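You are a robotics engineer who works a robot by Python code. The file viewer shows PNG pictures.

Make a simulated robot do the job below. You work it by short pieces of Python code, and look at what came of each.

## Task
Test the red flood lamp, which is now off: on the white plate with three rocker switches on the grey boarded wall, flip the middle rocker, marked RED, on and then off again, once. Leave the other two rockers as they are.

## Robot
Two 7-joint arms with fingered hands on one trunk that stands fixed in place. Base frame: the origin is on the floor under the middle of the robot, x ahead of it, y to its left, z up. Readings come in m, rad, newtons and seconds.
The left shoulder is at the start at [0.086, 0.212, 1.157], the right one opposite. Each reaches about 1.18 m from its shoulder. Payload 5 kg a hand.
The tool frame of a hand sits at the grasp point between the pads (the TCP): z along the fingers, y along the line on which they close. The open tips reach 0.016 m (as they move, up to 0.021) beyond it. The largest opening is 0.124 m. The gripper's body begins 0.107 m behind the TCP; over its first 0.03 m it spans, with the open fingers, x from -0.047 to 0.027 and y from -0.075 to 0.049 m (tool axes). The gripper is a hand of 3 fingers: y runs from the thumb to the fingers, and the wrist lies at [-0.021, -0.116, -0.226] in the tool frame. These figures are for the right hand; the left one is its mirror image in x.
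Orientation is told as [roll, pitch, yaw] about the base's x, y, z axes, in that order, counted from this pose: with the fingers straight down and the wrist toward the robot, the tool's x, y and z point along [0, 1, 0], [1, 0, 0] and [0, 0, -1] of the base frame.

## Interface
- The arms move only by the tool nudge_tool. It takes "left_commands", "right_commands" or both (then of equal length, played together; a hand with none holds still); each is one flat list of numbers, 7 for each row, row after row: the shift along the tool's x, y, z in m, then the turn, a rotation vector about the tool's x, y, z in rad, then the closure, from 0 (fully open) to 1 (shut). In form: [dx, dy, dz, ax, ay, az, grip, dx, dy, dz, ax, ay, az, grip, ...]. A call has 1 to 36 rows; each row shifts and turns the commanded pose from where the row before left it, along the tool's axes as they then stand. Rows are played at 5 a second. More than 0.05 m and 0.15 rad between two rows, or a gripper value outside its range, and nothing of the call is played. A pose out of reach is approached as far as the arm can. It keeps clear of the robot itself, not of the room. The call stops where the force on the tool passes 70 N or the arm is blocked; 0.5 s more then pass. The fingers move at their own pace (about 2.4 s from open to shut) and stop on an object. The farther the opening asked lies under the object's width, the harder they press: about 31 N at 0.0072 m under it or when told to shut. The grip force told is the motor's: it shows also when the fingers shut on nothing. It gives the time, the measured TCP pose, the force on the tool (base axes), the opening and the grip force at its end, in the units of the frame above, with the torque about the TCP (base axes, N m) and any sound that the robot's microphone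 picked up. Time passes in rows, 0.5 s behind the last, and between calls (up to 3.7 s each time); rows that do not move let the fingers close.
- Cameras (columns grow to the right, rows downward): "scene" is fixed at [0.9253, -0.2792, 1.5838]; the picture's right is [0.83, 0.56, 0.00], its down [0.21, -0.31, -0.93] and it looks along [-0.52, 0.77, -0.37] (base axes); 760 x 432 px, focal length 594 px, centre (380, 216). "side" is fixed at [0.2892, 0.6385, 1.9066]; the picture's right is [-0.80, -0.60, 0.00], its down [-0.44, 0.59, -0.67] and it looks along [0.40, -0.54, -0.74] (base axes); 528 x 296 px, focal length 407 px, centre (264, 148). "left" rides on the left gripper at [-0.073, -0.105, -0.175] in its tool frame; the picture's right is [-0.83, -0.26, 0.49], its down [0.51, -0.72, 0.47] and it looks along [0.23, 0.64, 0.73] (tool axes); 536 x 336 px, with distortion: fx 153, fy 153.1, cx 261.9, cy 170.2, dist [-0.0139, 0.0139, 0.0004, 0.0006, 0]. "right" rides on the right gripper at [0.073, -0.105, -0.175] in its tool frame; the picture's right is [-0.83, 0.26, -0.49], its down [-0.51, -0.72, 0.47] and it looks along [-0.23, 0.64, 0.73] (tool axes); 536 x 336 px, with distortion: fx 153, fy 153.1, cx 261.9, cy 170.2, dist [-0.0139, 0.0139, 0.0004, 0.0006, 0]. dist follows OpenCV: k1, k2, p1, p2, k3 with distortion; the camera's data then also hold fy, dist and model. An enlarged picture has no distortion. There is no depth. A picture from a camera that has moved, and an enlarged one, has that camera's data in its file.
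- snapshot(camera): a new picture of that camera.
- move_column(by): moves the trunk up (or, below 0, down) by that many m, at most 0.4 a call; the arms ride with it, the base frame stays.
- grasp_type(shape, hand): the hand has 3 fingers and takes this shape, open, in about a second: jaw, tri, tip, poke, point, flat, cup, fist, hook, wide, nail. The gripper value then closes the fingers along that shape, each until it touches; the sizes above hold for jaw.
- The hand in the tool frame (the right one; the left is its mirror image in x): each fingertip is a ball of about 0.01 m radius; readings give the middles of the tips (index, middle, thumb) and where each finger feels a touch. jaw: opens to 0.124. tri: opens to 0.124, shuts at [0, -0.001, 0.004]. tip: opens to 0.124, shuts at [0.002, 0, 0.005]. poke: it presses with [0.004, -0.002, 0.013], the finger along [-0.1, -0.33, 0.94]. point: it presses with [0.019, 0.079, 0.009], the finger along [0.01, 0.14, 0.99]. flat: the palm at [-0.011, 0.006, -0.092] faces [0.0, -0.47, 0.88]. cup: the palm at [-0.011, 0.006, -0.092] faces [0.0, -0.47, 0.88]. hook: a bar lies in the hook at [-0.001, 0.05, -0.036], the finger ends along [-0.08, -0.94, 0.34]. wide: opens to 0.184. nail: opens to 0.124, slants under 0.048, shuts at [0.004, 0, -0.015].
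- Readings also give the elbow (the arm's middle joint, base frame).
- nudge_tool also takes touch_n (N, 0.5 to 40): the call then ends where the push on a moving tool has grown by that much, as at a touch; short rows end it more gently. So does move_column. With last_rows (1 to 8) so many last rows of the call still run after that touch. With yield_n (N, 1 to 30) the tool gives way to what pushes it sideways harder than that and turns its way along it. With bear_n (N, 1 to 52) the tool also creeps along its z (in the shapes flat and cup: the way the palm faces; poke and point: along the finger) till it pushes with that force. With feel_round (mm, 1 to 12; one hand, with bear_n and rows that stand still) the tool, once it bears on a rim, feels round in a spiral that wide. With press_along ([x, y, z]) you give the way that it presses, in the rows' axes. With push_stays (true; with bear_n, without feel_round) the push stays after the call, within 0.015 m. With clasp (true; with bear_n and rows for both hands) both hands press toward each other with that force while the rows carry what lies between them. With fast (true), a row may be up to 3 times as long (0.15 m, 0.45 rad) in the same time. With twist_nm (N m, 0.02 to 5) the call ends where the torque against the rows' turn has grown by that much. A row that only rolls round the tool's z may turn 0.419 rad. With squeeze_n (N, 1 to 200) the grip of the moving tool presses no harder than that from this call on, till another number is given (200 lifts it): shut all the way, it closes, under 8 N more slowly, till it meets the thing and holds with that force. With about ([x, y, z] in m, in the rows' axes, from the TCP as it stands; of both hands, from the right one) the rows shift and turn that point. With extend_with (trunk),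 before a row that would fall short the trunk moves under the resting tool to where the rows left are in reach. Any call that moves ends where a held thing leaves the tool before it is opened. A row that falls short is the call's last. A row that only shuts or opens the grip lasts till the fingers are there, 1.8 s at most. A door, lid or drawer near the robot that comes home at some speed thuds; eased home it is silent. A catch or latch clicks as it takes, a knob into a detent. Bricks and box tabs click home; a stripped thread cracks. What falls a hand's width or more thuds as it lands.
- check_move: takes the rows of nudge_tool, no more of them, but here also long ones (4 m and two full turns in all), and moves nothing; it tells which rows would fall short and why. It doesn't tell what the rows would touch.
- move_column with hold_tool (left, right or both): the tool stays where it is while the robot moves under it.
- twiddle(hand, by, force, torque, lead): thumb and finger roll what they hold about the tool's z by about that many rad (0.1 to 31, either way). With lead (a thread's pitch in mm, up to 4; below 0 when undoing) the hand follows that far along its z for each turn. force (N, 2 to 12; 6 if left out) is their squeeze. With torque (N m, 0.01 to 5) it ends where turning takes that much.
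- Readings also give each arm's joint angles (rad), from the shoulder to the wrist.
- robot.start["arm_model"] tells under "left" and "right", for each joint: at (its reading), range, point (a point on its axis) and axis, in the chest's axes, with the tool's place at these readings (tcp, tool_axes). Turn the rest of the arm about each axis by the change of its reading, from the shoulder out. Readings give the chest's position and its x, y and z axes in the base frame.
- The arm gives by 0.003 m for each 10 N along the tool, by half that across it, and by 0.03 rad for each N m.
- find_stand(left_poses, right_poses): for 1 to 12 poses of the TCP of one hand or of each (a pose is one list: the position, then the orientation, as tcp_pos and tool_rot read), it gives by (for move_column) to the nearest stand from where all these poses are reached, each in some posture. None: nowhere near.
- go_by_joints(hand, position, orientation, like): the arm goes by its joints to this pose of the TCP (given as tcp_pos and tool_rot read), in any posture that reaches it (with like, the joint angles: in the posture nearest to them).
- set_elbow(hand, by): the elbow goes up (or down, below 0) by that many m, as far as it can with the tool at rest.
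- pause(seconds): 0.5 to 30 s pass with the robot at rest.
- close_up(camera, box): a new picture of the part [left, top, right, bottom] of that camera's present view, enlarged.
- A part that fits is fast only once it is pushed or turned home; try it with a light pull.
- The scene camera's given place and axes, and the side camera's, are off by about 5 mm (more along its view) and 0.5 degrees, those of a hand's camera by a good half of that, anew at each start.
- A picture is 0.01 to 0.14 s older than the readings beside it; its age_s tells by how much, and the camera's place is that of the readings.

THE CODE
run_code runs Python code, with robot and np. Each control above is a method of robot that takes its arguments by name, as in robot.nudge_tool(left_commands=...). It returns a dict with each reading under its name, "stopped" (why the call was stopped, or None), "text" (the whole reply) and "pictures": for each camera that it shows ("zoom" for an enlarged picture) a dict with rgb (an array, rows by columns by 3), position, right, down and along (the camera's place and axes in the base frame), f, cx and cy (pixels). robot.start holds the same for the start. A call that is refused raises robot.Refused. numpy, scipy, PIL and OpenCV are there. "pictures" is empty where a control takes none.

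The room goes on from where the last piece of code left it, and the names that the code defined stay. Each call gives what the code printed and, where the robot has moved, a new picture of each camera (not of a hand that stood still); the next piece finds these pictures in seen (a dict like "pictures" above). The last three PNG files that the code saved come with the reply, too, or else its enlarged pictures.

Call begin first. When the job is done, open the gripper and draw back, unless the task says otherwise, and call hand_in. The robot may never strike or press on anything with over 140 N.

Request:
begin()

```text
The code runs in /workdir/runs/start0.
clock: 0.0
left_tcp_pos: [0.4549, 0.3937, 1.3963]
left_tool_rot: [0.0, 0.0, 0.003]
left_contact_force: [-0.4, -0.6, -0.5]
left_wrist_torque: [0.0, 0.02, -0.04]
left_gripper_width: 0.1237
left_grip_force: 0.0
left_shape: jaw
left_fingertips: [[-0.0089, 0.0716, 0.0041], [0.0165, 0.0707, 0.0047], [-0.0004, -0.0718, 0.0019]]
left_joint angles: [0.855, 1.984, 0.609, 1.979, 2.011, -1.607, 0.613]
left_elbow: [0.054, 0.6428, 1.3694]
right_tcp_pos: [0.5082, 0.0356, 1.424]
right_tool_rot: [-0.001, -0.002, 0.001]
right_contact_force: [-0.2, 0.6, 0.5]
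right_wrist_torque: [0.02, -0.01, 0.0]
right_gripper_width: 0.1234
right_grip_force: 0.1
right_shape: jaw
right_fingertips: [[0.0082, 0.0714, 0.0044], [-0.0158, 0.0715, 0.0046], [0.0007, -0.0722, 0.0022]]
right_joint angles: [2.789, 0.417, -1.117, 1.82, -1.447, 2.011, -1.709]
right_elbow: [0.4342, -0.3775, 1.4435]
trunk travel left (down, up): [-0.35, 0.213]
chest position: [0.0697, 0.0001, 1.1676]
chest axes: [[0.8428, 0.0003, -0.5382], [-0.0004, 1.0, 0.0], [0.5382, 0.0002, 0.8428]]
at 0 s; pictures: scene, right, left, side
```

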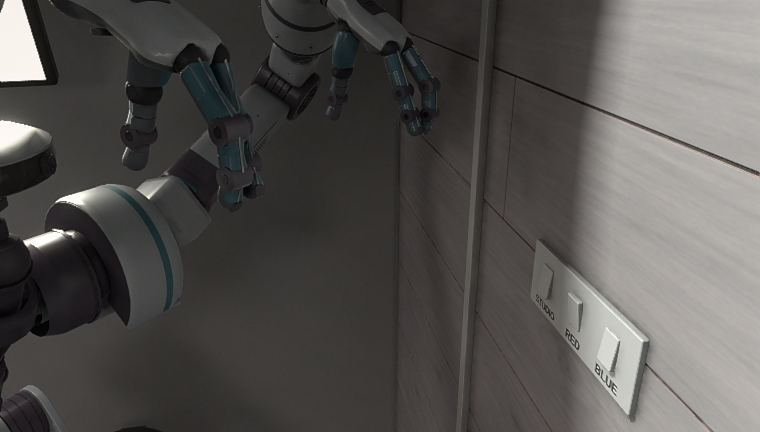

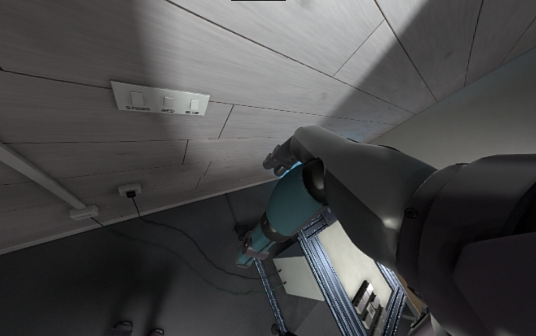

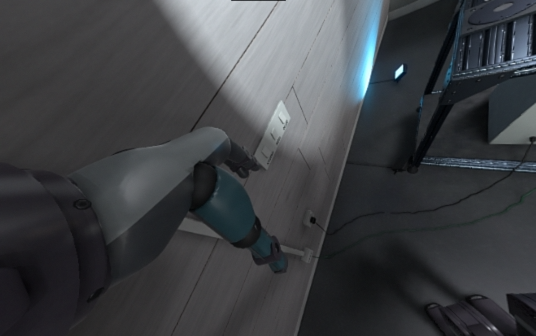

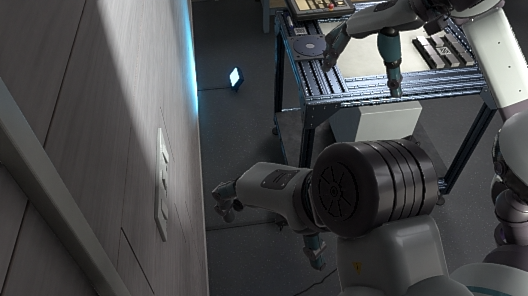

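```python
print(robot.start.keys())
for k,v in robot.start['pictures'].items():
    print(k,{a:b for a,b in v.items() if a!='rgb'})
print(robot.start['arm_model'])
r=robot.close_up(camera='scene',box=[500,230,690,430])
z1=r['pictures']['zoom'];print({a:b for a,b in z1.items() if a!='rgb'},z1['rgb'].shape)
r=robot.close_up(camera='right',box=[100,60,220,135])
z2=r['pictures']['zoom'];print({a:b for a,b in z2.items() if a!='rgb'},z2['rgb'].shape)
r=robot.close_up(camera='left',box=[225,90,325,180])
z3=r['pictures']['zoom'];print({a:b for a,b in z3.items() if a!='rgb'},z3['rgb'].shape)
```

```text
dict_keys(['stopped', 'text', 'clock', 'left_tcp_pos', 'left_tool_rot', 'left_contact_force', 'left_wrist_torque', 'left_gripper_width', 'left_grip_force', 'left_shape', 'left_fingertips', 'left_joint angles', 'left_elbow', 'right_tcp_pos', 'right_tool_rot', 'right_contact_force', 'right_wrist_torque', 'right_gripper_width', 'right_grip_force', 'right_shape', 'right_fingertips', 'right_joint angles', 'right_elbow', 'trunk travel left (down, up)', 'chest position', 'chest axes', 'pictures', 'arm_model'])
scene {'position': array([ 0.9253, -0.2792,  1.5838]), 'right': array([0.8254, 0.5646, 0.    ]), 'down': array([ 0.2114, -0.309 , -0.9273]), 'along': array([-0.5235,  0.7654, -0.3744]), 'f': 593.5, 'cx': 380.0, 'cy': 216.0, 'age_s': 0.118}
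right {'position': array([0.4018, 0.1085, 1.5992]), 'right': array([ 0.2617, -0.8298,  0.493 ]), 'down': array([-0.7208, -0.5077, -0.472 ]), 'along': array([ 0.642 , -0.2318, -0.7308]), 'f': 153.0, 'cx': 261.9, 'cy': 170.2, 'fy': 153.1, 'dist': array([-0.0139,  0.0139,  0.0004,  0.0006,  0.    ]), 'model': 'radial', 'age_s': 0.118}
left {'position': array([0.3493, 0.3201, 1.5721]), 'right': array([-0.2594, -0.8299, -0.4939]), 'down': array([-0.7214,  0.5066, -0.4722]), 'along': array([ 0.642 ,  0.2337, -0.7301]), 'f': 153.0, 'cx': 261.9, 'cy': 170.2, 'fy': 153.1, 'dist': array([-0.0139,  0.0139,  0.0004,  0.0006,  0.    ]), 'model': 'radial', 'age_s': 0.113}
side {'position': array([0.2892, 0.6385, 1.9066]), 'right': array([-0.8018, -0.5976,  0.    ]), 'down': array([-0.4428,  0.5941, -0.6716]), 'along': array([ 0.4013, -0.5384, -0.7409]), 'f': 406.6, 'cx': 264.0, 'cy': 148.0, 'age_s': 0.109}
{'left': {'at': [0.85591, 1.98496, 0.60825, 1.97868, 2.01097, -1.60727, 0.61279], 'range': [[-1.15192, 2.96706], [-0.40143, 2.56563], [-2.56563, 2.56563], [0.03491, 2.51327], [-2.86234, 2.86234], [-2.00713, 2.00713], [-3.00197, 3.00197]], 'point': [[0.02, 0.1279, 0.0], [0.02, 0.2117, 0.0], [-0.0236, 0.3431, 0.0378], [-0.1203, 0.6414, 0.1607], [-0.0927, 0.5872, 0.2932], [-0.0171, 0.4148, 0.5272], [0.0344, 0.4148, 0.508]], 'axis': [[0.0, -1.0, 0.0], [0.6555, 0.0, 0.7552], [0.3039, -0.9155, -0.2637], [0.942, 0.3302, -0.0608], [-0.2516, 0.5742, -0.7791], [-0.2003, -0.8185, -0.5385], [-0.9371, -0.0004, 0.3492]], 'slides': [False, False, False, False, False, False, False], 'tcp': [0.2018, 0.3935, 0.3995], 'tool_axes': [[-0.0006, 1.0, -0.0005], [0.8428, 0.0008, 0.5382], [0.5382, -0.0001, -0.8428]]}, 'right': {'at': [2.78904, 0.41678, -1.11684, 1.82108, -1.44635, 2.00992, -1.70885], 'range':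 [[-1.15192, 2.96706], [-0.40143, 2.56563], [-2.56563, 2.56563], [0.03491, 2.51327], [-2.86234, 2.86234], [-2.00713, 2.00713], [-3.00197, 3.00197]], 'point': [[0.02, -0.128, 0.0], [0.02, -0.2117, 0.0], [0.0653, -0.2698, 0.1232], [0.1607, -0.3759, 0.4282], [0.119, -0.256, 0.4999], [0.0123, 0.0132, 0.5795], [0.0638, 0.0132, 0.5603]], 'axis': [[0.0, -1.0, 0.0], [0.9385, 0.0, -0.3452], [0.3157, -0.4048, 0.8582], [-0.9047, -0.4011, 0.1436], [-0.3553, 0.8964, 0.265], [-0.3455, 0.1374, -0.9283], [0.9372, 0.0002, -0.3488]], 'slides': [False, False, False, False, False, False, False], 'tcp': [0.2313, 0.0346, 0.4518], 'tool_axes': [[-0.0003, 1.0, -0.0001], [0.8426, 0.0003, 0.5386], [0.5386, 0.0001, -0.8426]]}}
{'position': array([ 0.9253, -0.2792,  1.5838]), 'right': array([0.8254, 0.5646, 0.    ]), 'down': array([ 0.2114, -0.309 , -0.9273]), 'along': array([-0.5235,  0.7654, -0.3744]), 'f': 1281.9, 'cx': -60.8, 'cy': -30.2, 'age_s': 0.118} (432, 760, 3)
{'position': array([0.4018, 0.1085, 1.5992]), 'right': array([ 0.2617, -0.8298,  0.493 ]), 'down': array([-0.7208, -0.5077, -0.472 ]), 'along': array([ 0.642 , -0.2318, -0.7308]), 'f': 673.4, 'cx': 716.3, 'cy': 486.7, 'age_s': 0.118} (332, 536, 3)
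{'position': array([0.3493, 0.3201, 1.5721]), 'right': array([-0.2594, -0.8299, -0.4939]), 'down': array([-0.7214,  0.5066, -0.4722]), 'along': array([ 0.642 ,  0.2337, -0.7301]), 'f': 562.7, 'cx': 219.8, 'cy': 295.7, 'age_s': 0.113} (332, 536, 3)
at 0 s; pictures: 002_zoom.png, 003_zoom.png, 004_zoom.png
```

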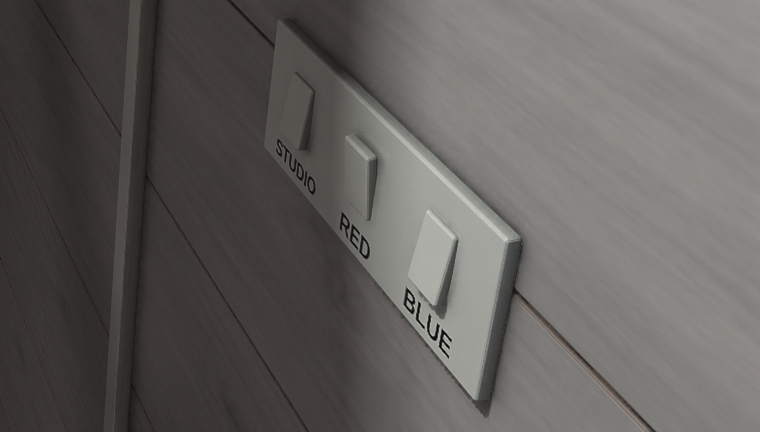

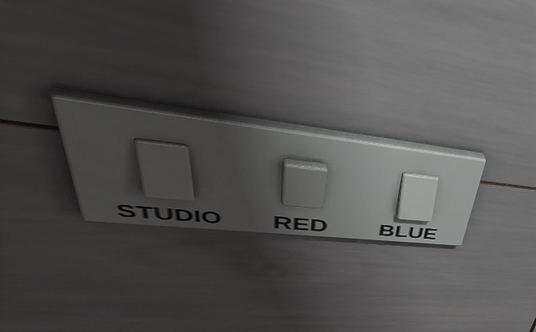

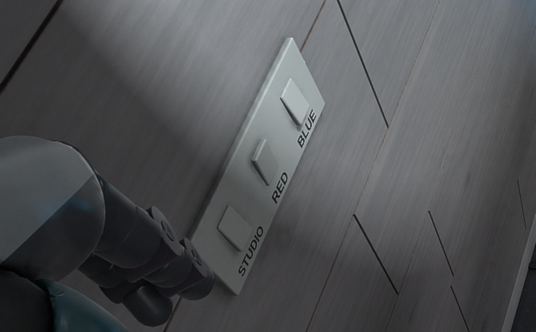

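```python
def ray(c,u,v):
    d=c['along']+c['right']*(u-c['cx'])/c['f']+c['down']*(v-c['cy'])/c['f']
    return np.array(c['position']),d/np.linalg.norm(d)
def tri(obs):
    A=np.zeros((3,3));b=np.zeros(3);R=[ray(*o) for o in obs]
    for p,d in R:
        M=np.eye(3)-np.outer(d,d);A+=M;b+=M@p
    x=np.linalg.solve(A,b)
    return x,[round(float(np.linalg.norm(np.cross(x-p,d))),4) for p,d in R]
def proj(c,x):
    d=np.array(x)-c['position'];z=d@c['along']
    return np.array([c['cx']+c['f']*(d@c['right'])/z,c['cy']+c['f']*(d@c['down'])/z])
np.set_printoptions(precision=4,suppress=True)
P={}
P['TL']=tri([(z1,278,21),(z2,52,96)])
P['BL']=tri([(z1,264,146),(z2,84,220),(z3,237,295)])
P['TR']=tri([(z1,508,241),(z2,485,159),(z3,291,38)])
P['BR']=tri([(z1,477,402),(z2,461,245),(z3,325,104)])
P['redTL']=tri([(z1,346,138),(z2,284,163),(z3,254,162)])
P['redTR']=tri([(z1,366,157),(z2,327,168),(z3,266,139)])
P['redBR']=tri([(z1,366,220),(z2,323,207),(z3,280,164)])
P['redBL']=tri([(z1,346,197),(z2,282,203),(z3,268,186)])
for k,v in P.items():print(k,v)
from PIL import Image
r=robot.close_up(camera='scene',box=[545,275,605,355])
r=robot.close_up(camera='side',box=[130,120,200,250])
```

```text
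TL (array([0.6919, 0.4274, 1.26  ]), [0.0016, 0.0016])
BL (array([0.6917, 0.4301, 1.1712]), [0.0014, 0.0029, 0.0019])
TR (array([0.8614, 0.2627, 1.258 ]), [0.0005, 0.0013, 0.0011])
BR (array([0.8616, 0.2619, 1.1692]), [0.0006, 0.0013, 0.0011])
redTL (array([0.7628, 0.351 , 1.2372]), [0.0009, 0.0022, 0.0019])
redTR (array([0.7787, 0.3318, 1.2395]), [0.0012, 0.0018, 0.0016])
redBR (array([0.7827, 0.334 , 1.2013]), [0.001, 0.0013, 0.0012])
redBL (array([0.7663, 0.3536, 1.1998]), [0.0009, 0.002, 0.0016])
at 0 s; pictures: 005_zoom.png, 006_zoom.png
```

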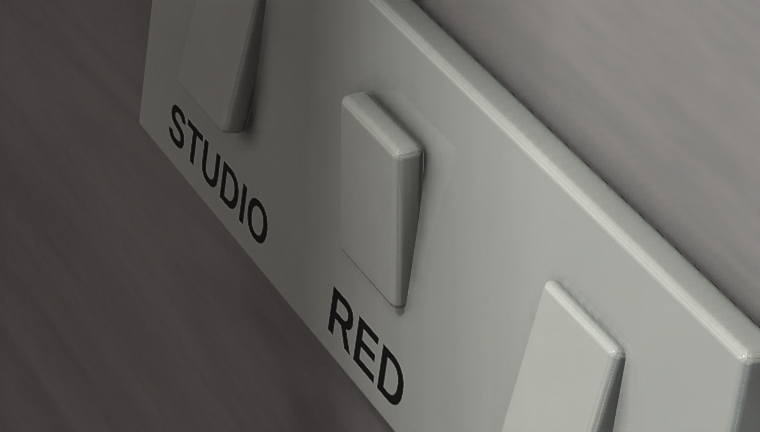

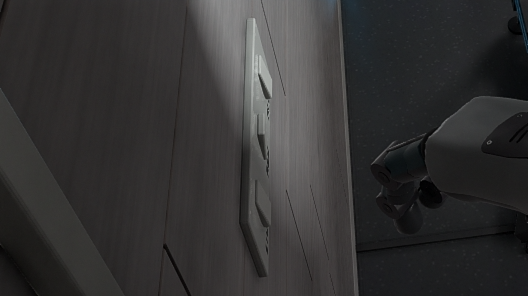

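```python
from scipy.spatial.transform import Rotation as Rot
R0=np.array([[0,1,0],[1,0,0],[0,0,-1.]]).T
def Rm(rpy): return Rot.from_euler('xyz',rpy).as_matrix()@R0
def rpy(R): return Rot.from_matrix(R@R0.T).as_euler('xyz')
last=robot.grasp_type(shape='poke',hand='right')
print(last['text'])
u=(P['TR'][0]+P['BR'][0]-P['TL'][0]-P['BL'][0]);u[2]=0;u/=np.linalg.norm(u)
n=np.array([-u[1],u[0],0]);up=np.array([0,0,1.])
C=np.mean([P[k][0] for k in ['redTL','redTR','redBL','redBR']],axis=0)
print(u,n,C)
yaw=np.arctan2(n[1],n[0])
def rows_to(p0,Ra,p1,Rb,grip=0,step=0.04,astep=0.12):
    rv=Rot.from_matrix(Ra.T@Rb).as_rotvec()
    N=int(max(1,np.ceil(np.linalg.norm(p1-p0)/step),np.ceil(np.linalg.norm(rv)/astep)))
    out=[];R=Ra.copy()
    for i in range(N):
        out+=list(R.T@((p1-p0)/N))+list(rv/N)+[grip]
        R=R@Rot.from_rotvec(rv/N).as_matrix()
    return [float(x) for x in out]
def pose(r,h='right'): return np.array(r[h+'_tcp_pos']),Rm(r[h+'_tool_rot'])
for pit in [-80,-90,-100]:
    Rt=Rm([0,np.radians(pit),yaw])
    p0,Ra=pose(last)
    p1=C-0.12*n
    rows=rows_to(p0,Ra,p1,Rt)+rows_to(p1,Rt,C-0.01*n,Rt)
    print(pit,len(rows)//7,robot.check_move(right_commands=rows)['text'])
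```

```text
clock: 1.6
left_tcp_pos: [0.4549, 0.3935, 1.3963]
left_tool_rot: [0.0, 0.0, 0.003]
left_contact_force: [-0.5, -0.1, -0.6]
left_wrist_torque: [-0.01, -0.01, -0.01]
left_gripper_width: 0.1237
left_grip_force: 0.0
left_shape: jaw
left_fingertips: [[-0.0089, 0.0716, 0.0041], [0.0165, 0.0707, 0.0047], [-0.0004, -0.0718, 0.0019]]
left_joint angles: [0.855, 1.984, 0.607, 1.979, 2.011, -1.607, 0.613]
left_elbow: [0.0581, 0.6413, 1.3672]
right_tcp_pos: [0.508, 0.0355, 1.4241]
right_tool_rot: [-0.001, -0.003, 0.003]
right_contact_force: [-0.4, -0.4, 0.4]
right_wrist_torque: [-0.01, -0.01, 0.0]
right_gripper_width: 0.0001
right_grip_force: 0.1
right_shape: poke
right_fingertips: [[0.0036, 0.0011, 0.004], [-0.0125, -0.0043, -0.0501], [0.0197, 0.003, -0.0428]]
right_joint angles: [2.789, 0.417, -1.117, 1.822, -1.447, 2.009, -1.709]
right_elbow: [0.4381, -0.3746, 1.4429]
trunk travel left (down, up): [-0.35, 0.213]
chest position: [0.0696, 0.0001, 1.1677]
chest axes: [[0.8429, 0.0, -0.538], [0.0, 1.0, 0.0], [0.538, 0.0, 0.8429]]
[ 0.7139 -0.7002  0.    ] [0.7002 0.7139 0.    ] [0.7726 0.3426 1.2194]
-80 17 right hand would fall short: row 11, 12, 13, 14, 15, 16, 17 (row 11: joint 5 at its end (1 is at the shoulder); short by 0.025 m and 0.105 rad; another posture of the arm reaches the last pose; with extend_with the robot looks for a place from which the rows are in reach)
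right fingertips at the last pose, as now bent (base frame): [[0.765, 0.34, 1.221], [0.739, 0.289, 1.224], [0.722, 0.318, 1.229]]
-90 18 right hand would fall short: row 10, 11, 12, 13, 14, 15, 16, 17, 18 (row 10: joint 5 at its end (1 is at the shoulder); short by 0.007 m and 0.035 rad; another posture of the arm reaches the last pose; with extend_with the robot looks for a place from which the rows are in reach)
right fingertips at the last pose, as now bent (base frame): [[0.765, 0.34, 1.222], [0.739, 0.289, 1.216], [0.721, 0.317, 1.222]]
-100 19 right hand would fall short: row 10, 11, 12, 13, 14, 15, 16, 17, 18, 19 (row 10: joint 5 at its end (1 is at the shoulder); short by 0.008 m and 0.052 rad; another posture of the arm reaches the last pose; with extend_with the robot looks for a place from which the rows are in reach)
right fingertips at the last pose, as now bent (base frame): [[0.765, 0.339, 1.222], [0.741, 0.29, 1.206], [0.721, 0.317, 1.214]]
at 2 s; pictures: scene, right, side
```

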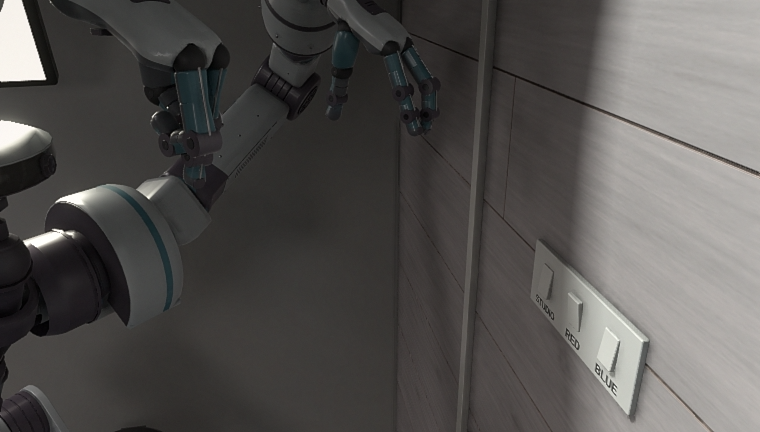

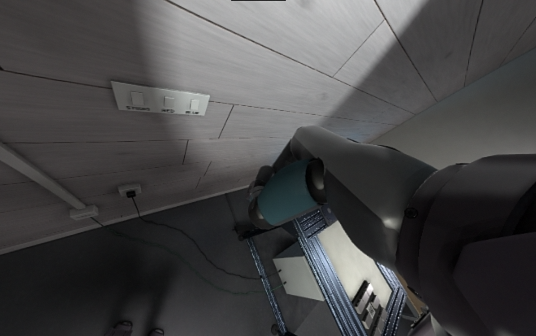

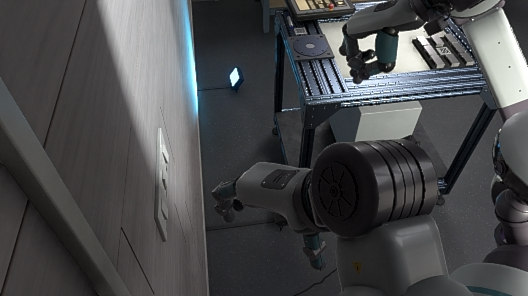

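```python
AM=robot.start['arm_model']['right']
def fk(q,r=None,h='right'):
    A=robot.start['arm_model'][h]
    r=r or last
    T=np.eye(4);pts=[]
    for i in range(7):
        a=np.array(A['axis'][i]);a/=np.linalg.norm(a);p=np.array(A['point'][i])
        pts.append(T[:3,:3]@p+T[:3,3])
        R=Rot.from_rotvec(a*(q[i]-A['at'][i])).as_matrix()
        Ti=np.eye(4);Ti[:3,:3]=R;Ti[:3,3]=p-R@p
        T=T@Ti
    Cx=np.array(r['chest axes']).T;cp=np.array(r['chest position'])
    return Cx@(T[:3,:3]@np.array(A['tcp'])+T[:3,3])+cp, Cx@T[:3,:3]@np.array(A['tool_axes']).T,[Cx@p+cp for p in pts]
print(fk(last['right_joint angles']))
p0,Ra=pose(last)
for pit in [-70,-90]:
  for roll in [-90,-60,-30,30,60,90]:
    Rt=Rm([0,np.radians(pit),yaw])@Rot.from_rotvec([0,0,np.radians(roll)]).as_matrix()
    p1=C-0.12*n
    rows=rows_to(p0,Ra,p1,Rt)+rows_to(p1,Rt,C-0.01*n,Rt)
    print(pit,roll,len(rows)//7,robot.check_move(right_commands=rows)['text'].split('\n')[0])
```

```text
(array([0.5077, 0.0348, 1.4239]), array([[-0.001 ,  1.    ,  0.0016],
       [ 1.    ,  0.001 ,  0.0002],
       [ 0.0002,  0.0016, -1.    ]]), [array([ 0.0865, -0.1279,  1.1569]), array([ 0.0865, -0.2116,  1.1569]), array([ 0.1909, -0.2697,  1.2364]), array([ 0.4354, -0.3759,  1.4421]), array([ 0.4388, -0.2559,  1.5249]), array([0.3916, 0.0133, 1.6493]), array([0.4247, 0.0133, 1.6054])])
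-70 -90 24 every row is in reach
-70 -60 21 every row is in reach
-70 -30 18 every row is in reach
-70 30 14 right hand would fall short: row 10, 11 (row 10: joint 5 at its end (1 is at the shoulder); short by 0.016 m and 0.052 rad; another posture of the arm reaches the last pose; with extend_with the robot looks for a place from which the rows are in reach)
-70 60 14 every row is in reach
-70 90 15 every row is in reach
-90 -90 25 right hand would fall short: row 20, 21, 22 (row 20: joint 5, 7 at its end (1 is at the shoulder); short by 0.007 m and 0.052 rad; another posture of the arm reaches the last pose; with extend_with the robot looks for a place from which the rows are in reach)
-90 -60 22 right hand would fall short: row 18, 19 (row 18: joint 5, 7 at its end (1 is at the shoulder); short by 0.019 m and 0.122 rad; another posture of the arm reaches the last pose; with extend_with the robot looks for a place from which the rows are in reach)
-90 -30 20 right hand would fall short: row 12, 13, 14, 15, 16, 17, 18, 19, 20 (row 12: joint 5 at its end (1 is at the shoulder); short by 0.021 m and 0.122 rad; another posture of the arm reaches the last pose; with extend_with the robot looks for a place from which the rows are in reach)
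-90 30 17 right hand would fall short: row 11, 12, 13, 14, 15, 17 (row 11: joint 1, 5 at its end (1 is at the shoulder); short by 0.022 m and 0.105 rad; another posture of the arm reaches the last pose; with extend_with the robot looks for a place from which the rows are in reach)
-90 60 17 every row is in reach
-90 90 18 every row is in reach
at 2 s; pictures: scene, side
```

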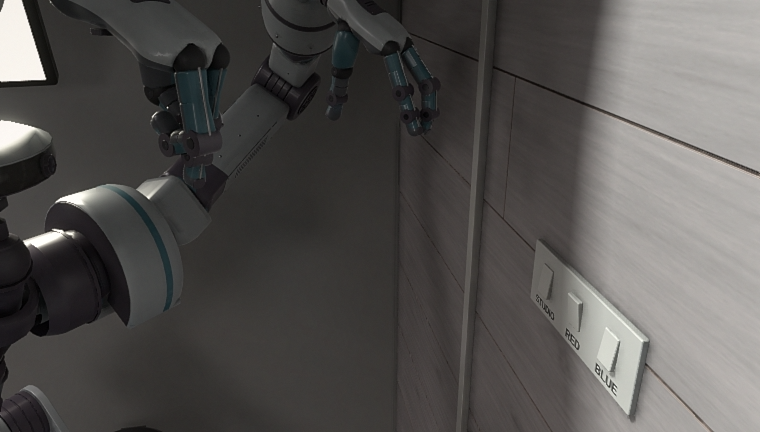

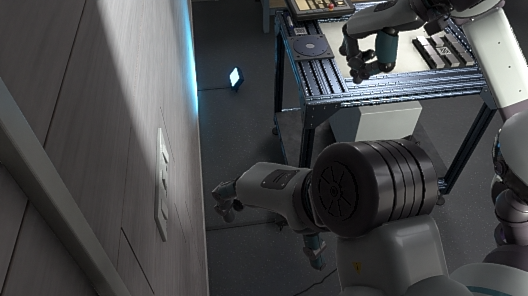

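```python
fd=np.array([-0.1,-0.33,0.94]);fd/=np.linalg.norm(fd)
Rt=Rm([0,np.radians(-88),yaw-np.radians(10)])@Rot.from_rotvec([0,0,np.radians(75)]).as_matrix()
print('finger dir (u,n,up)',[(Rt@fd)@a for a in (u,n,up)])
p1=C-0.12*n
rows=rows_to(p0,Ra,p1,Rt,step=0.025,astep=0.08)
t=robot.check_move(right_commands=rows+rows_to(p1,Rt,C-0.005*n,Rt))['text'];print(len(rows)//7,t)
if t.startswith('every'):
    last=robot.nudge_tool(right_commands=rows)
    print(last['text'])
```

```text
finger dir (u,n,up) [np.float64(-0.12623963660856127), np.float64(0.9685470963656729), np.float64(-0.2144296534310544)]
21 every row is in reach
right fingertips at the last pose, as now bent (base frame): [[0.772, 0.34, 1.223], [0.727, 0.309, 1.207], [0.732, 0.316, 1.241]]
clock: 6.3
left_tcp_pos: [0.4548, 0.394, 1.3963]
left_tool_rot: [0.0, 0.0, 0.003]
left_contact_force: [-0.7, -0.1, -0.2]
left_wrist_torque: [-0.01, -0.01, 0.03]
left_gripper_width: 0.1237
left_grip_force: 0.0
left_shape: jaw
left_fingertips: [[-0.0089, 0.0716, 0.0041], [0.0165, 0.0707, 0.0047], [-0.0004, -0.0718, 0.0019]]
left_joint angles: [0.857, 1.986, 0.609, 1.977, 2.012, -1.607, 0.613]
left_elbow: [0.0548, 0.6399, 1.3694]
right_tcp_pos: [0.6875, 0.257, 1.2214]
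right_tool_rot: [1.534, -0.255, -0.939]
right_contact_force: [-1.1, 0.1, 0.5]
right_wrist_torque: [0.02, 0.01, 0.0]
right_gripper_width: 0.0001
right_grip_force: 0.1
right_shape: poke
right_fingertips: [[0.0036, 0.0011, 0.004], [-0.0134, -0.004, -0.057], [0.0094, -0.004, -0.05]]
right_joint angles: [2.639, 0.003, -1.911, 2.018, -2.77, 1.868, 0.248]
right_elbow: [0.514, -0.1795, 1.3739]
right joints allow a turn about the tool's z of: [4.887, -0.524]
trunk travel left (down, up): [-0.35, 0.213]
chest position: [0.0697, 0.0003, 1.1671]
chest axes: [[0.8426, 0.0, -0.5386], [-0.0001, 1.0, -0.0002], [0.5386, 0.0002, 0.8426]]
at 6 s; pictures: scene, right, side
```

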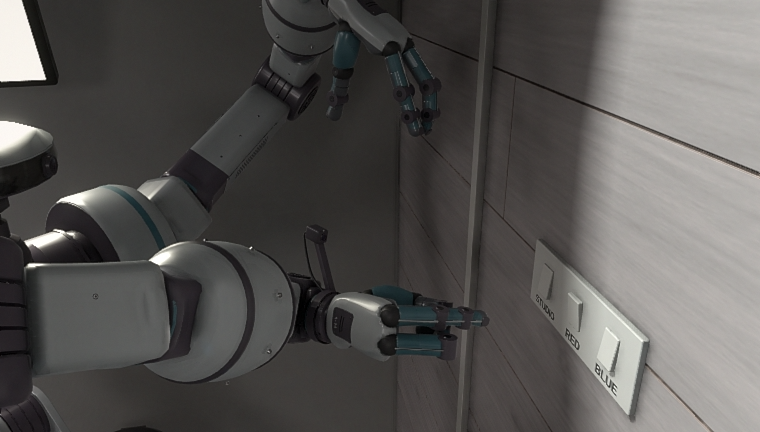

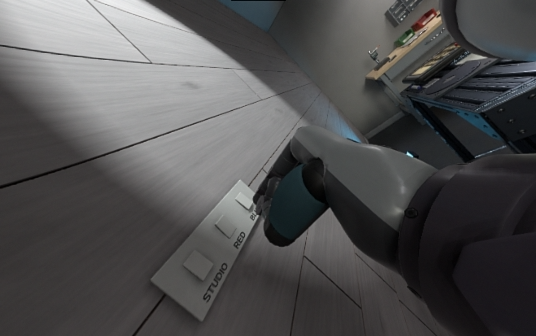

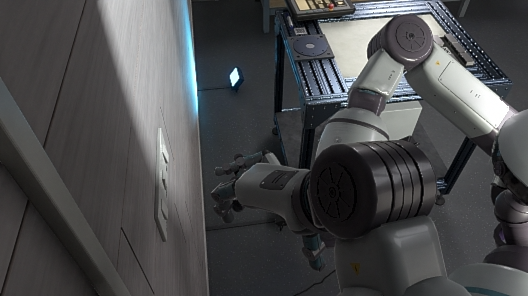

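```python
from PIL import Image,ImageDraw
def tipc(r):
    p,R=pose(r);return p+R@np.array(r['right_fingertips'][0])
def zoom(cam,box,name,marks=True):
    z=robot.close_up(camera=cam,box=box)['pictures']['zoom']
    im=Image.fromarray(np.clip(255*(z['rgb']/255.)**0.75,0,255).astype('uint8'))
    s=2
    im=im.resize((im.width*s,im.height*s),Image.LANCZOS)
    d=ImageDraw.Draw(im)
    if marks:
        for k in P:
            x,y=proj(z,P[k][0])*s;d.ellipse([x-2,y-2,x+2,y+2],fill='red')
        t=tipc(last);x,y=proj(z,t)*s;rr=s*z['f']*0.01/((t-z['position'])@z['along'])
        d.ellipse([x-rr,y-rr,x+rr,y+rr],outline='yellow')
    im.save(name);return z
z4=zoom('right',[140,170,300,330],'a.png')
z5=zoom('scene',[440,260,640,380],'b.png')
print(tipc(last))
```

```text
[0.6909 0.2593 1.225 ]
at 6 s; pictures: a.png, b.png
```

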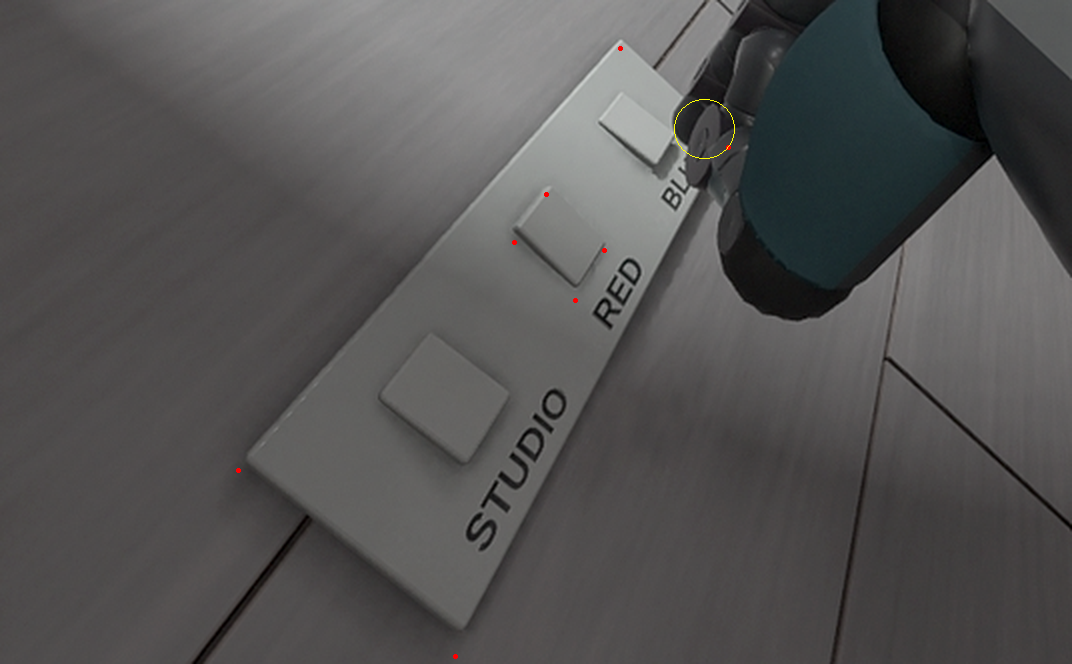

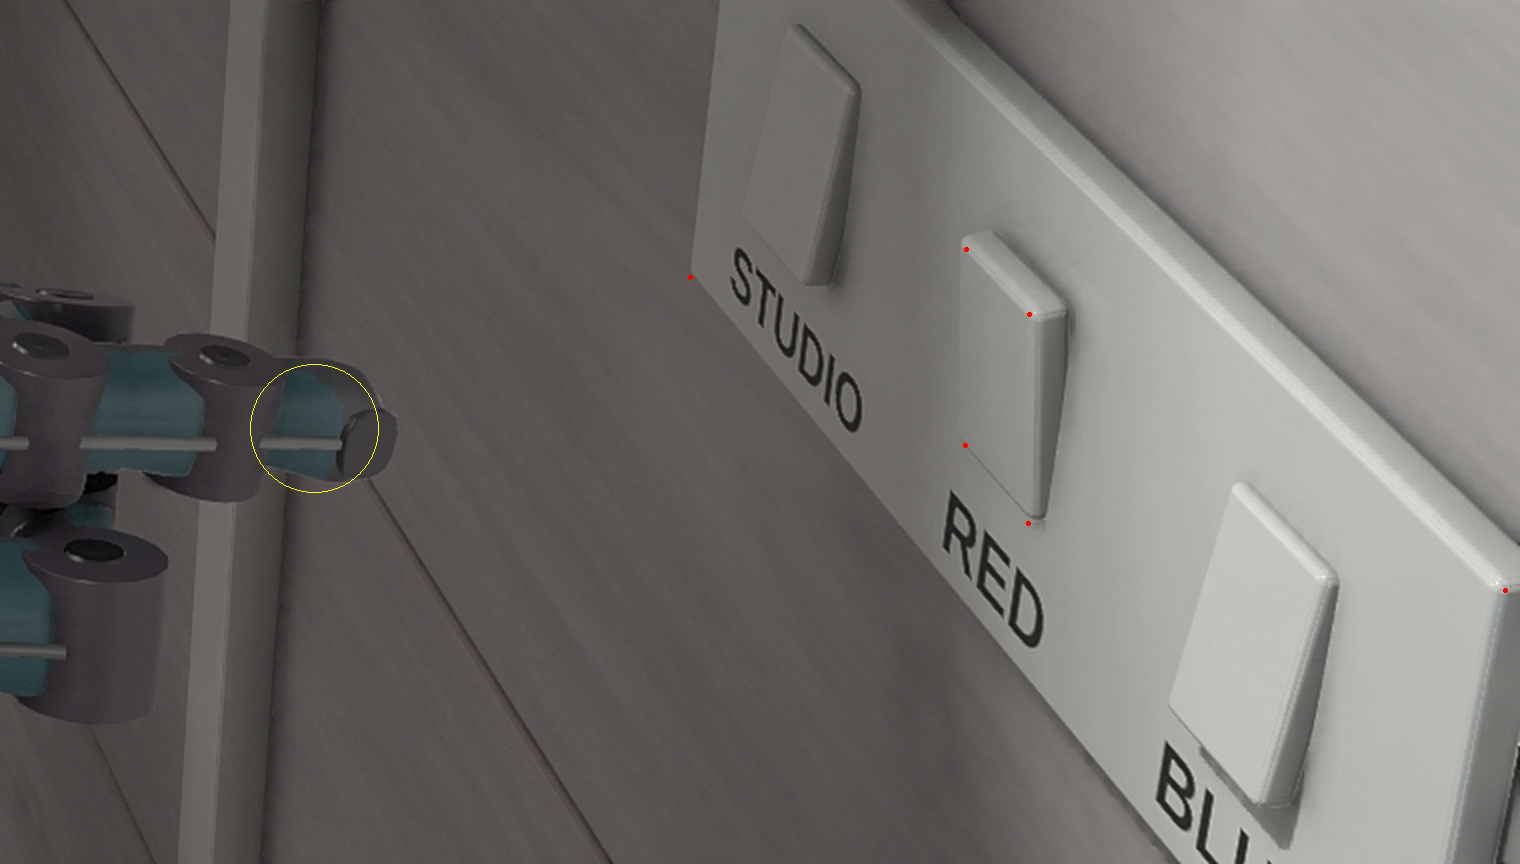

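```python
o={'redTL':[(z2,284,163),(z3,254,162),(z4,515/2,231/2),(z5,963/2,243/2)],
'redTR':[(z2,327,168),(z3,266,139),(z4,548/2,188/2),(z5,1036/2,315/2)],
'redBR':[(z2,323,207),(z3,280,164),(z4,606/2,243/2),(z5,1034/2,517/2)],
'redBL':[(z2,282,203),(z3,268,186),(z4,577/2,285/2),(z5,960/2,440/2)]}
for k in o:
    P[k]=tri(o[k]);print(k,P[k],[round((P[k][0]-C)@a,4) for a in (u,n,up)],[round((tri(o[k][2:])[0]-C)@a,4) for a in (u,n,up)])
C=np.mean([P[k][0] for k in o],axis=0);print(C)
def tip_to(target,step=0.01,**kw):
    global last
    p,R=pose(last)
    d=target-tipc(last)
    last=robot.nudge_tool(right_commands=rows_to(p,R,p+d,R,step=step),**kw)
    rep()
def rep():
    t=tipc(last)-C
    print('stopped',last['stopped'],'tip(u,n,z)',np.array([t@a for a in (u,n,up)]),'F(u,n,z)',np.array([np.array(last['right_contact_force'])@a for a in (u,n,up)]))
tip_to(C+0.011*up-0.032*n,step=0.015)
print(last['text'])
z6=zoom('right',[190,140,310,260],'a.png')
z7=zoom('scene',[500,260,640,360],'b.png')
z8=zoom('side',[140,150,210,210],'c.png')
```

```text
redTL (array([0.7624, 0.3495, 1.2388]), [0.0014, 0.0035, 0.0026, 0.0002]) [np.float64(-0.0121), np.float64(-0.0022), np.float64(0.0193)] [np.float64(-0.0102), np.float64(-0.0032), np.float64(0.0208)]
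redTR (array([0.7794, 0.331 , 1.2397]), [0.0008, 0.0026, 0.002, 0.0007]) [np.float64(0.013), np.float64(-0.0035), np.float64(0.0202)] [np.float64(0.0145), np.float64(-0.0039), np.float64(0.0215)]
redBR (array([0.7829, 0.3331, 1.2021]), [0.0006, 0.0023, 0.002, 0.0012]) [np.float64(0.014), np.float64(0.0004), np.float64(-0.0174)] [np.float64(0.0155), np.float64(0.0001), np.float64(-0.0161)]
redBL (array([0.7657, 0.3514, 1.2019]), [0.001, 0.0039, 0.0036, 0.0001]) [np.float64(-0.0111), np.float64(0.0014), np.float64(-0.0176)] [np.float64(-0.0084), np.float64(-0.0), np.float64(-0.0157)]
[0.7726 0.3412 1.2206]
stopped None tip(u,n,z) [ 0.0018 -0.0318  0.0079] F(u,n,z) [-0.4943  0.0755  0.5   ]
clock: 8.0
left_tcp_pos: [0.4557, 0.394, 1.396]
left_tool_rot: [0.0, 0.0, 0.003]
left_contact_force: [0.1, 0.3, 0.0]
left_wrist_torque: [0.04, 0.03, -0.02]
left_gripper_width: 0.1237
left_grip_force: 0.1
left_shape: jaw
left_fingertips: [[-0.0089, 0.0716, 0.0041], [0.0165, 0.0707, 0.0047], [-0.0004, -0.0718, 0.0019]]
left_joint angles: [0.857, 1.986, 0.609, 1.977, 2.011, -1.607, 0.613]
left_elbow: [0.0537, 0.6401, 1.3665]
right_tcp_pos: [0.7482, 0.315, 1.2249]
right_tool_rot: [1.529, -0.253, -0.939]
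right_contact_force: [-0.3, 0.4, 0.5]
right_wrist_torque: [0.03, 0.03, 0.03]
right_gripper_width: 0.0001
right_grip_force: 0.1
right_shape: poke
right_fingertips: [[0.0036, 0.0011, 0.004], [-0.0134, -0.004, -0.057], [0.0094, -0.004, -0.05]]
right_joint angles: [2.534, -0.061, -1.854, 1.78, -2.854, 1.758, 0.117]
right_elbow: [0.5277, -0.1502, 1.3293]
right joints allow a turn about the tool's z of: [4.712, -0.524]
trunk travel left (down, up): [-0.35, 0.213]
chest position: [0.0691, -0.0002, 1.1667]
chest axes: [[0.8424, 0.0001, -0.5389], [0.0, 1.0, 0.0002], [0.5389, -0.0001, 0.8424]]
at 8 s; pictures: scene, right, side, a.png, b.png, c.png
```

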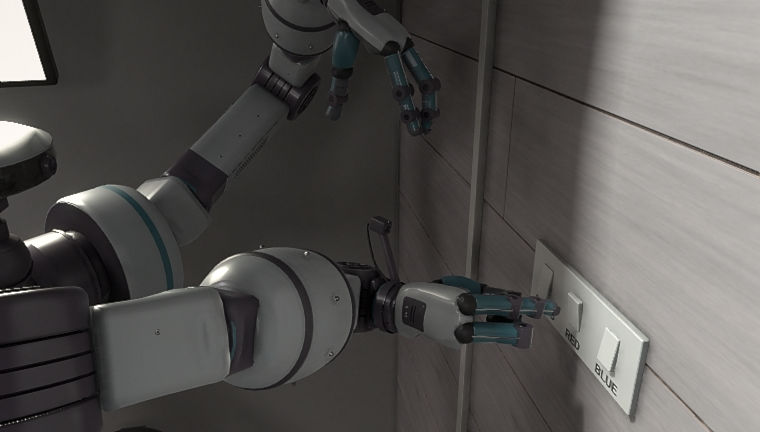

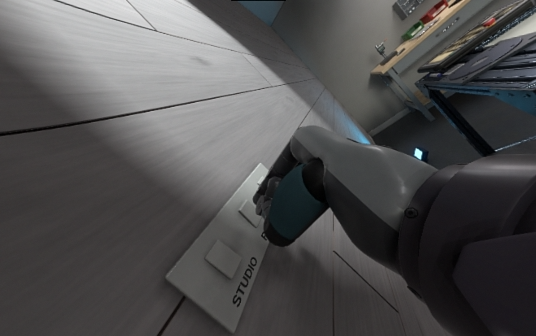

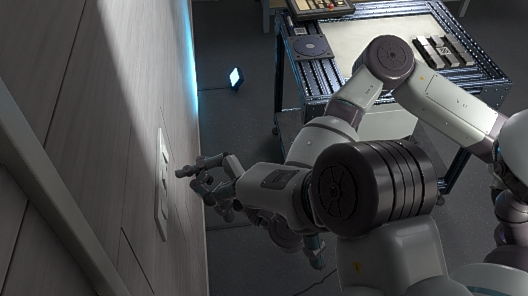

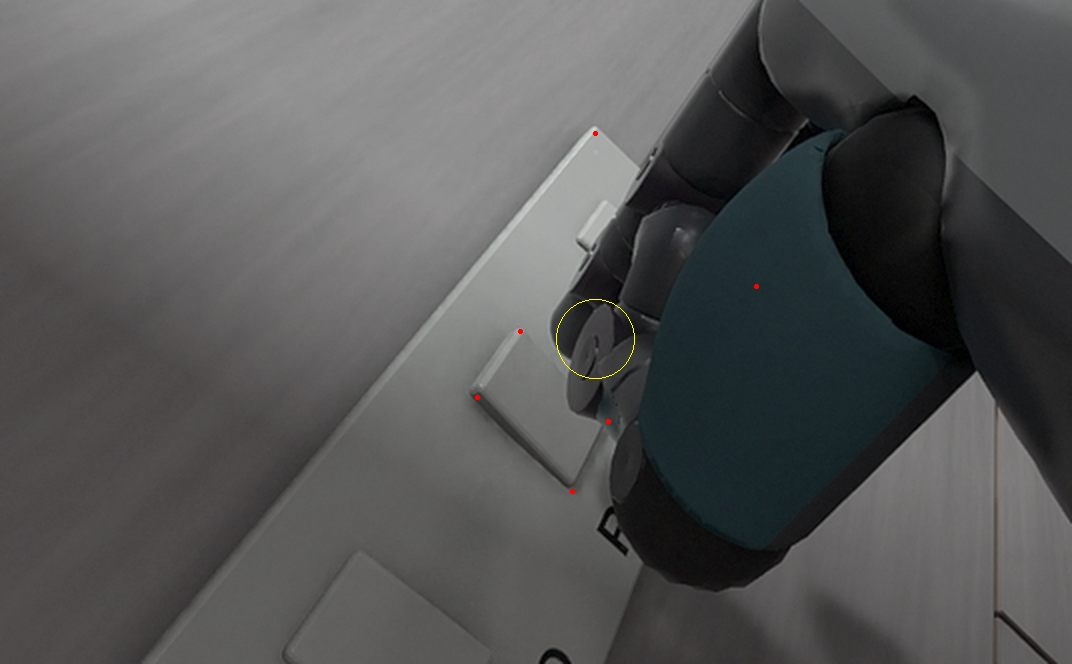

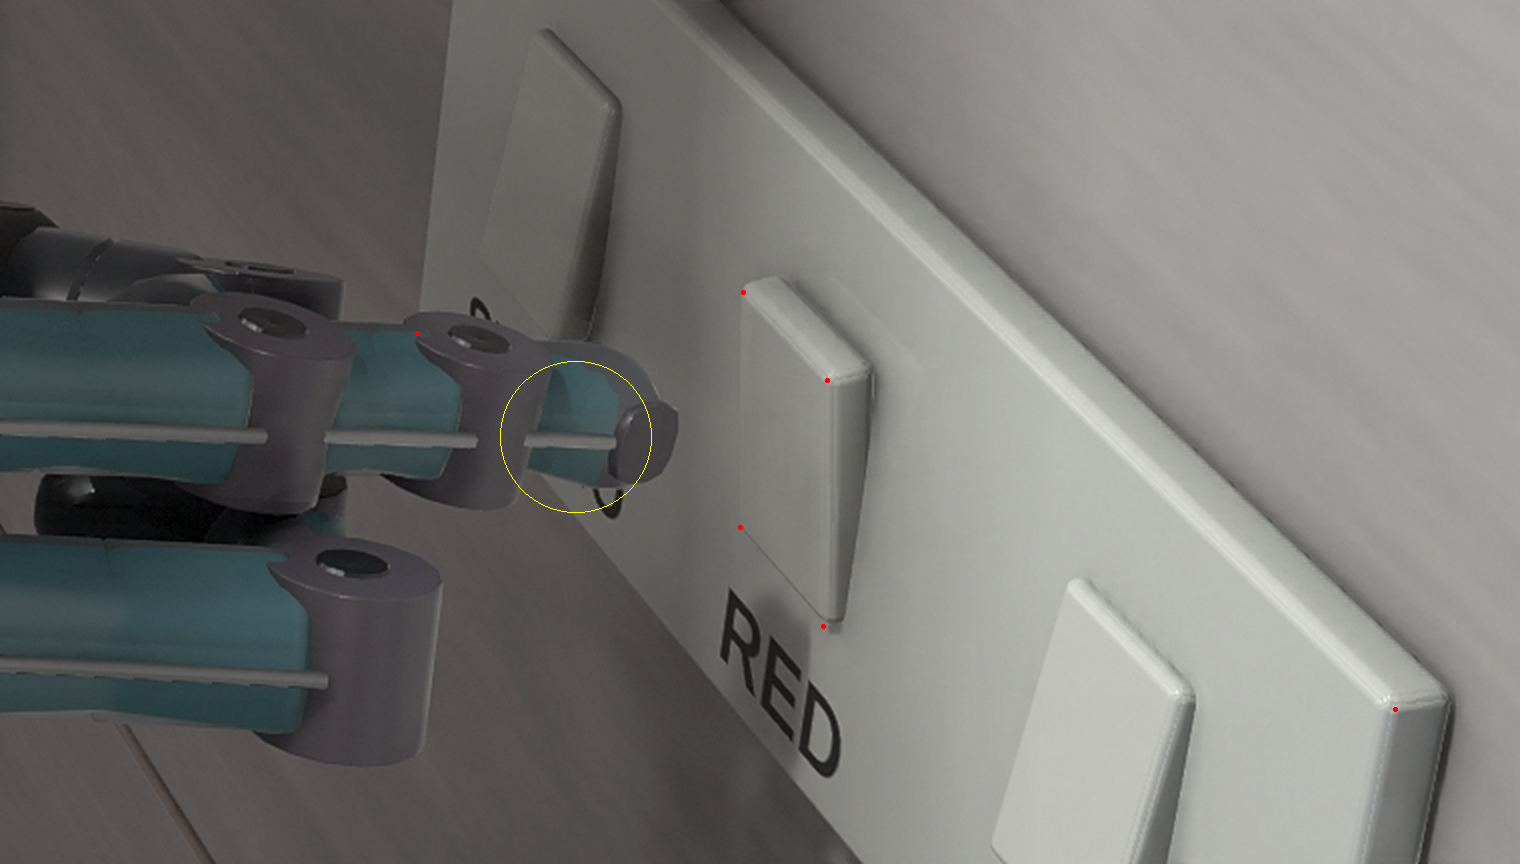

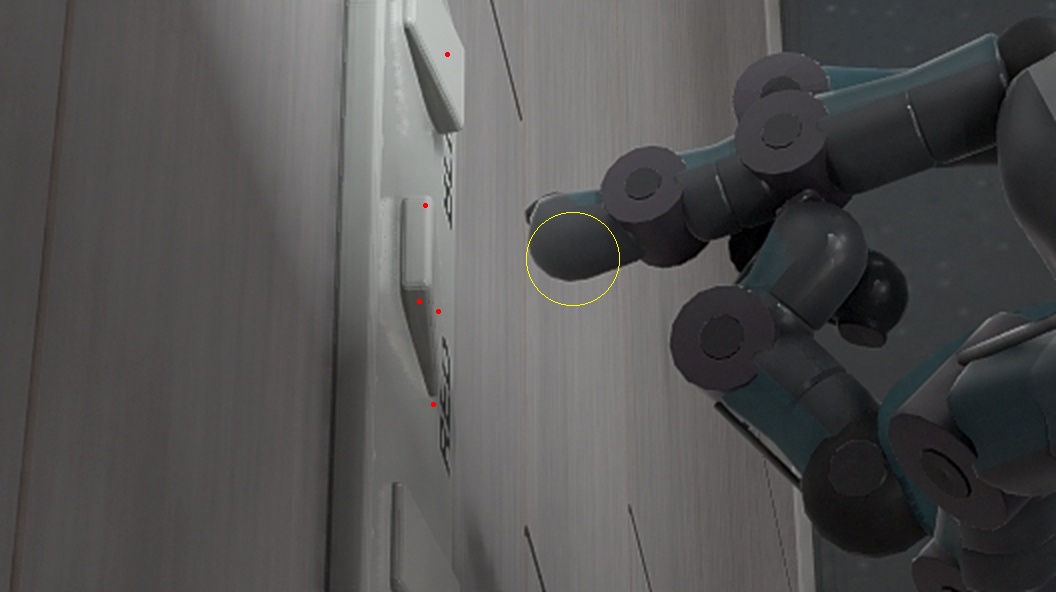

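```python
p,R=pose(last)
R2=Rot.from_rotvec(n*np.radians(20)).as_matrix()@R
tl=np.array(last['right_fingertips'][0])
p2=C+0.010*up-0.034*n-R2@tl
rows=rows_to(p,R,p2,R2,astep=0.06)
print(robot.check_move(right_commands=rows+rows_to(p2,R2,p2+0.035*n,R2))['text'])
last=robot.nudge_tool(right_commands=rows+[0]*14);rep()
print(last['right_joint angles'],last['right_elbow'])
print([(pose(last)[1]@fd)@a for a in (u,n,up)])
```

```text
every row is in reach
right fingertips at the last pose, as now bent (base frame): [[0.773, 0.341, 1.232], [0.718, 0.31, 1.221], [0.727, 0.314, 1.242]]
stopped None tip(u,n,z) [-0.001  -0.035   0.0109] F(u,n,z) [-0.2911 -0.8457  0.7   ]
[2.459, -0.028, -1.669, 1.772, -2.69, 1.742, 0.199] [0.5402, -0.1618, 1.3007]
[np.float64(-0.19117764791289923), np.float64(0.9684313957345236), np.float64(-0.15997418133615715)]
at 10 s; pictures: scene, right, side
```

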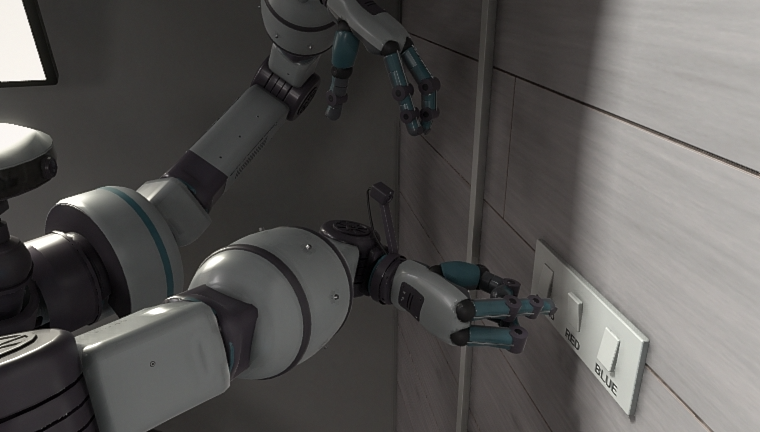

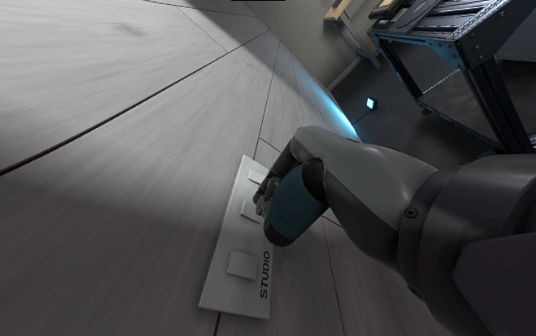

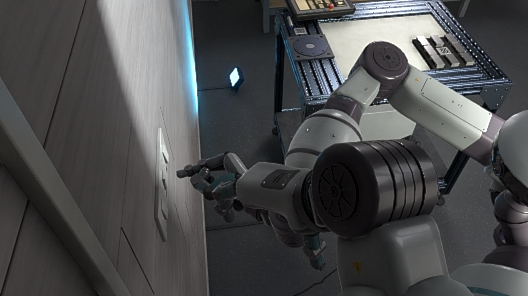

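```python
tip_to(C+0.0115*up-0.018*n,step=0.005)
p,R=pose(last)
last=robot.nudge_tool(right_commands=rows_to(p,R,p+0.014*n,R,step=0.001),touch_n=6);rep()
print(last['text'])
z7=zoom('scene',[500,260,640,360],'b.png',False)
z8=zoom('side',[140,150,210,210],'c.png',False)
```

```text
stopped None tip(u,n,z) [-0.0012 -0.0172  0.0098] F(u,n,z) [-0.4229  0.1455  0.    ]
stopped stopped in row 12 (right hand): the force on the tool changed by as much as was asked; the commanded pose now lies on the row's line, as far along as the tool got tip(u,n,z) [ 0.0002 -0.0098  0.0138] F(u,n,z) [ 0.611  -2.6223  0.6   ]
clock: 13.7
left_tcp_pos: [0.4543, 0.3933, 1.3958]
left_tool_rot: [0.0, 0.0, 0.003]
left_contact_force: [0.3, -1.0, -0.4]
left_wrist_torque: [0.0, 0.01, 0.05]
left_gripper_width: 0.1237
left_grip_force: 0.0
left_shape: jaw
left_fingertips: [[-0.0089, 0.0716, 0.0041], [0.0165, 0.0707, 0.0047], [-0.0004, -0.0718, 0.0019]]
left_joint angles: [0.857, 1.99, 0.611, 1.974, 2.014, -1.609, 0.611]
left_elbow: [0.0542, 0.6407, 1.3693]
right_tcp_pos: [0.7613, 0.3326, 1.2298]
right_tool_rot: [1.477, 0.085, -0.938]
right_contact_force: [-1.4, -2.3, 0.6]
right_wrist_torque: [0.01, -0.01, -0.03]
right_gripper_width: 0.0001
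right_grip_force: 0.0
right_shape: poke
right_fingertips: [[0.0051, 0.0011, 0.0041], [-0.0134, -0.004, -0.057], [0.0094, -0.004, -0.05]]
right_touch: [[0.0087, 0.0046, 0.0152], -, -]
right_joint angles: [2.454, -0.061, -1.674, 1.695, -2.695, 1.702, 0.182]
right_elbow: [0.5419, -0.1502, 1.2972]
right joints allow a turn about the tool's z of: [4.363, -0.873]
trunk travel left (down, up): [-0.347, 0.216]
chest position: [0.0687, -0.0011, 1.1649]
chest axes: [[0.8416, 0.0002, -0.5401], [0.0, 1.0, 0.0003], [0.5401, -0.0002, 0.8416]]
heard: click
stopped in row 12 (right hand): the force on the tool changed by as much as was asked; the commanded pose now lies on the row's line, as far along as the tool got
at 14 s; pictures: scene, right, side, b.png, c.png
```

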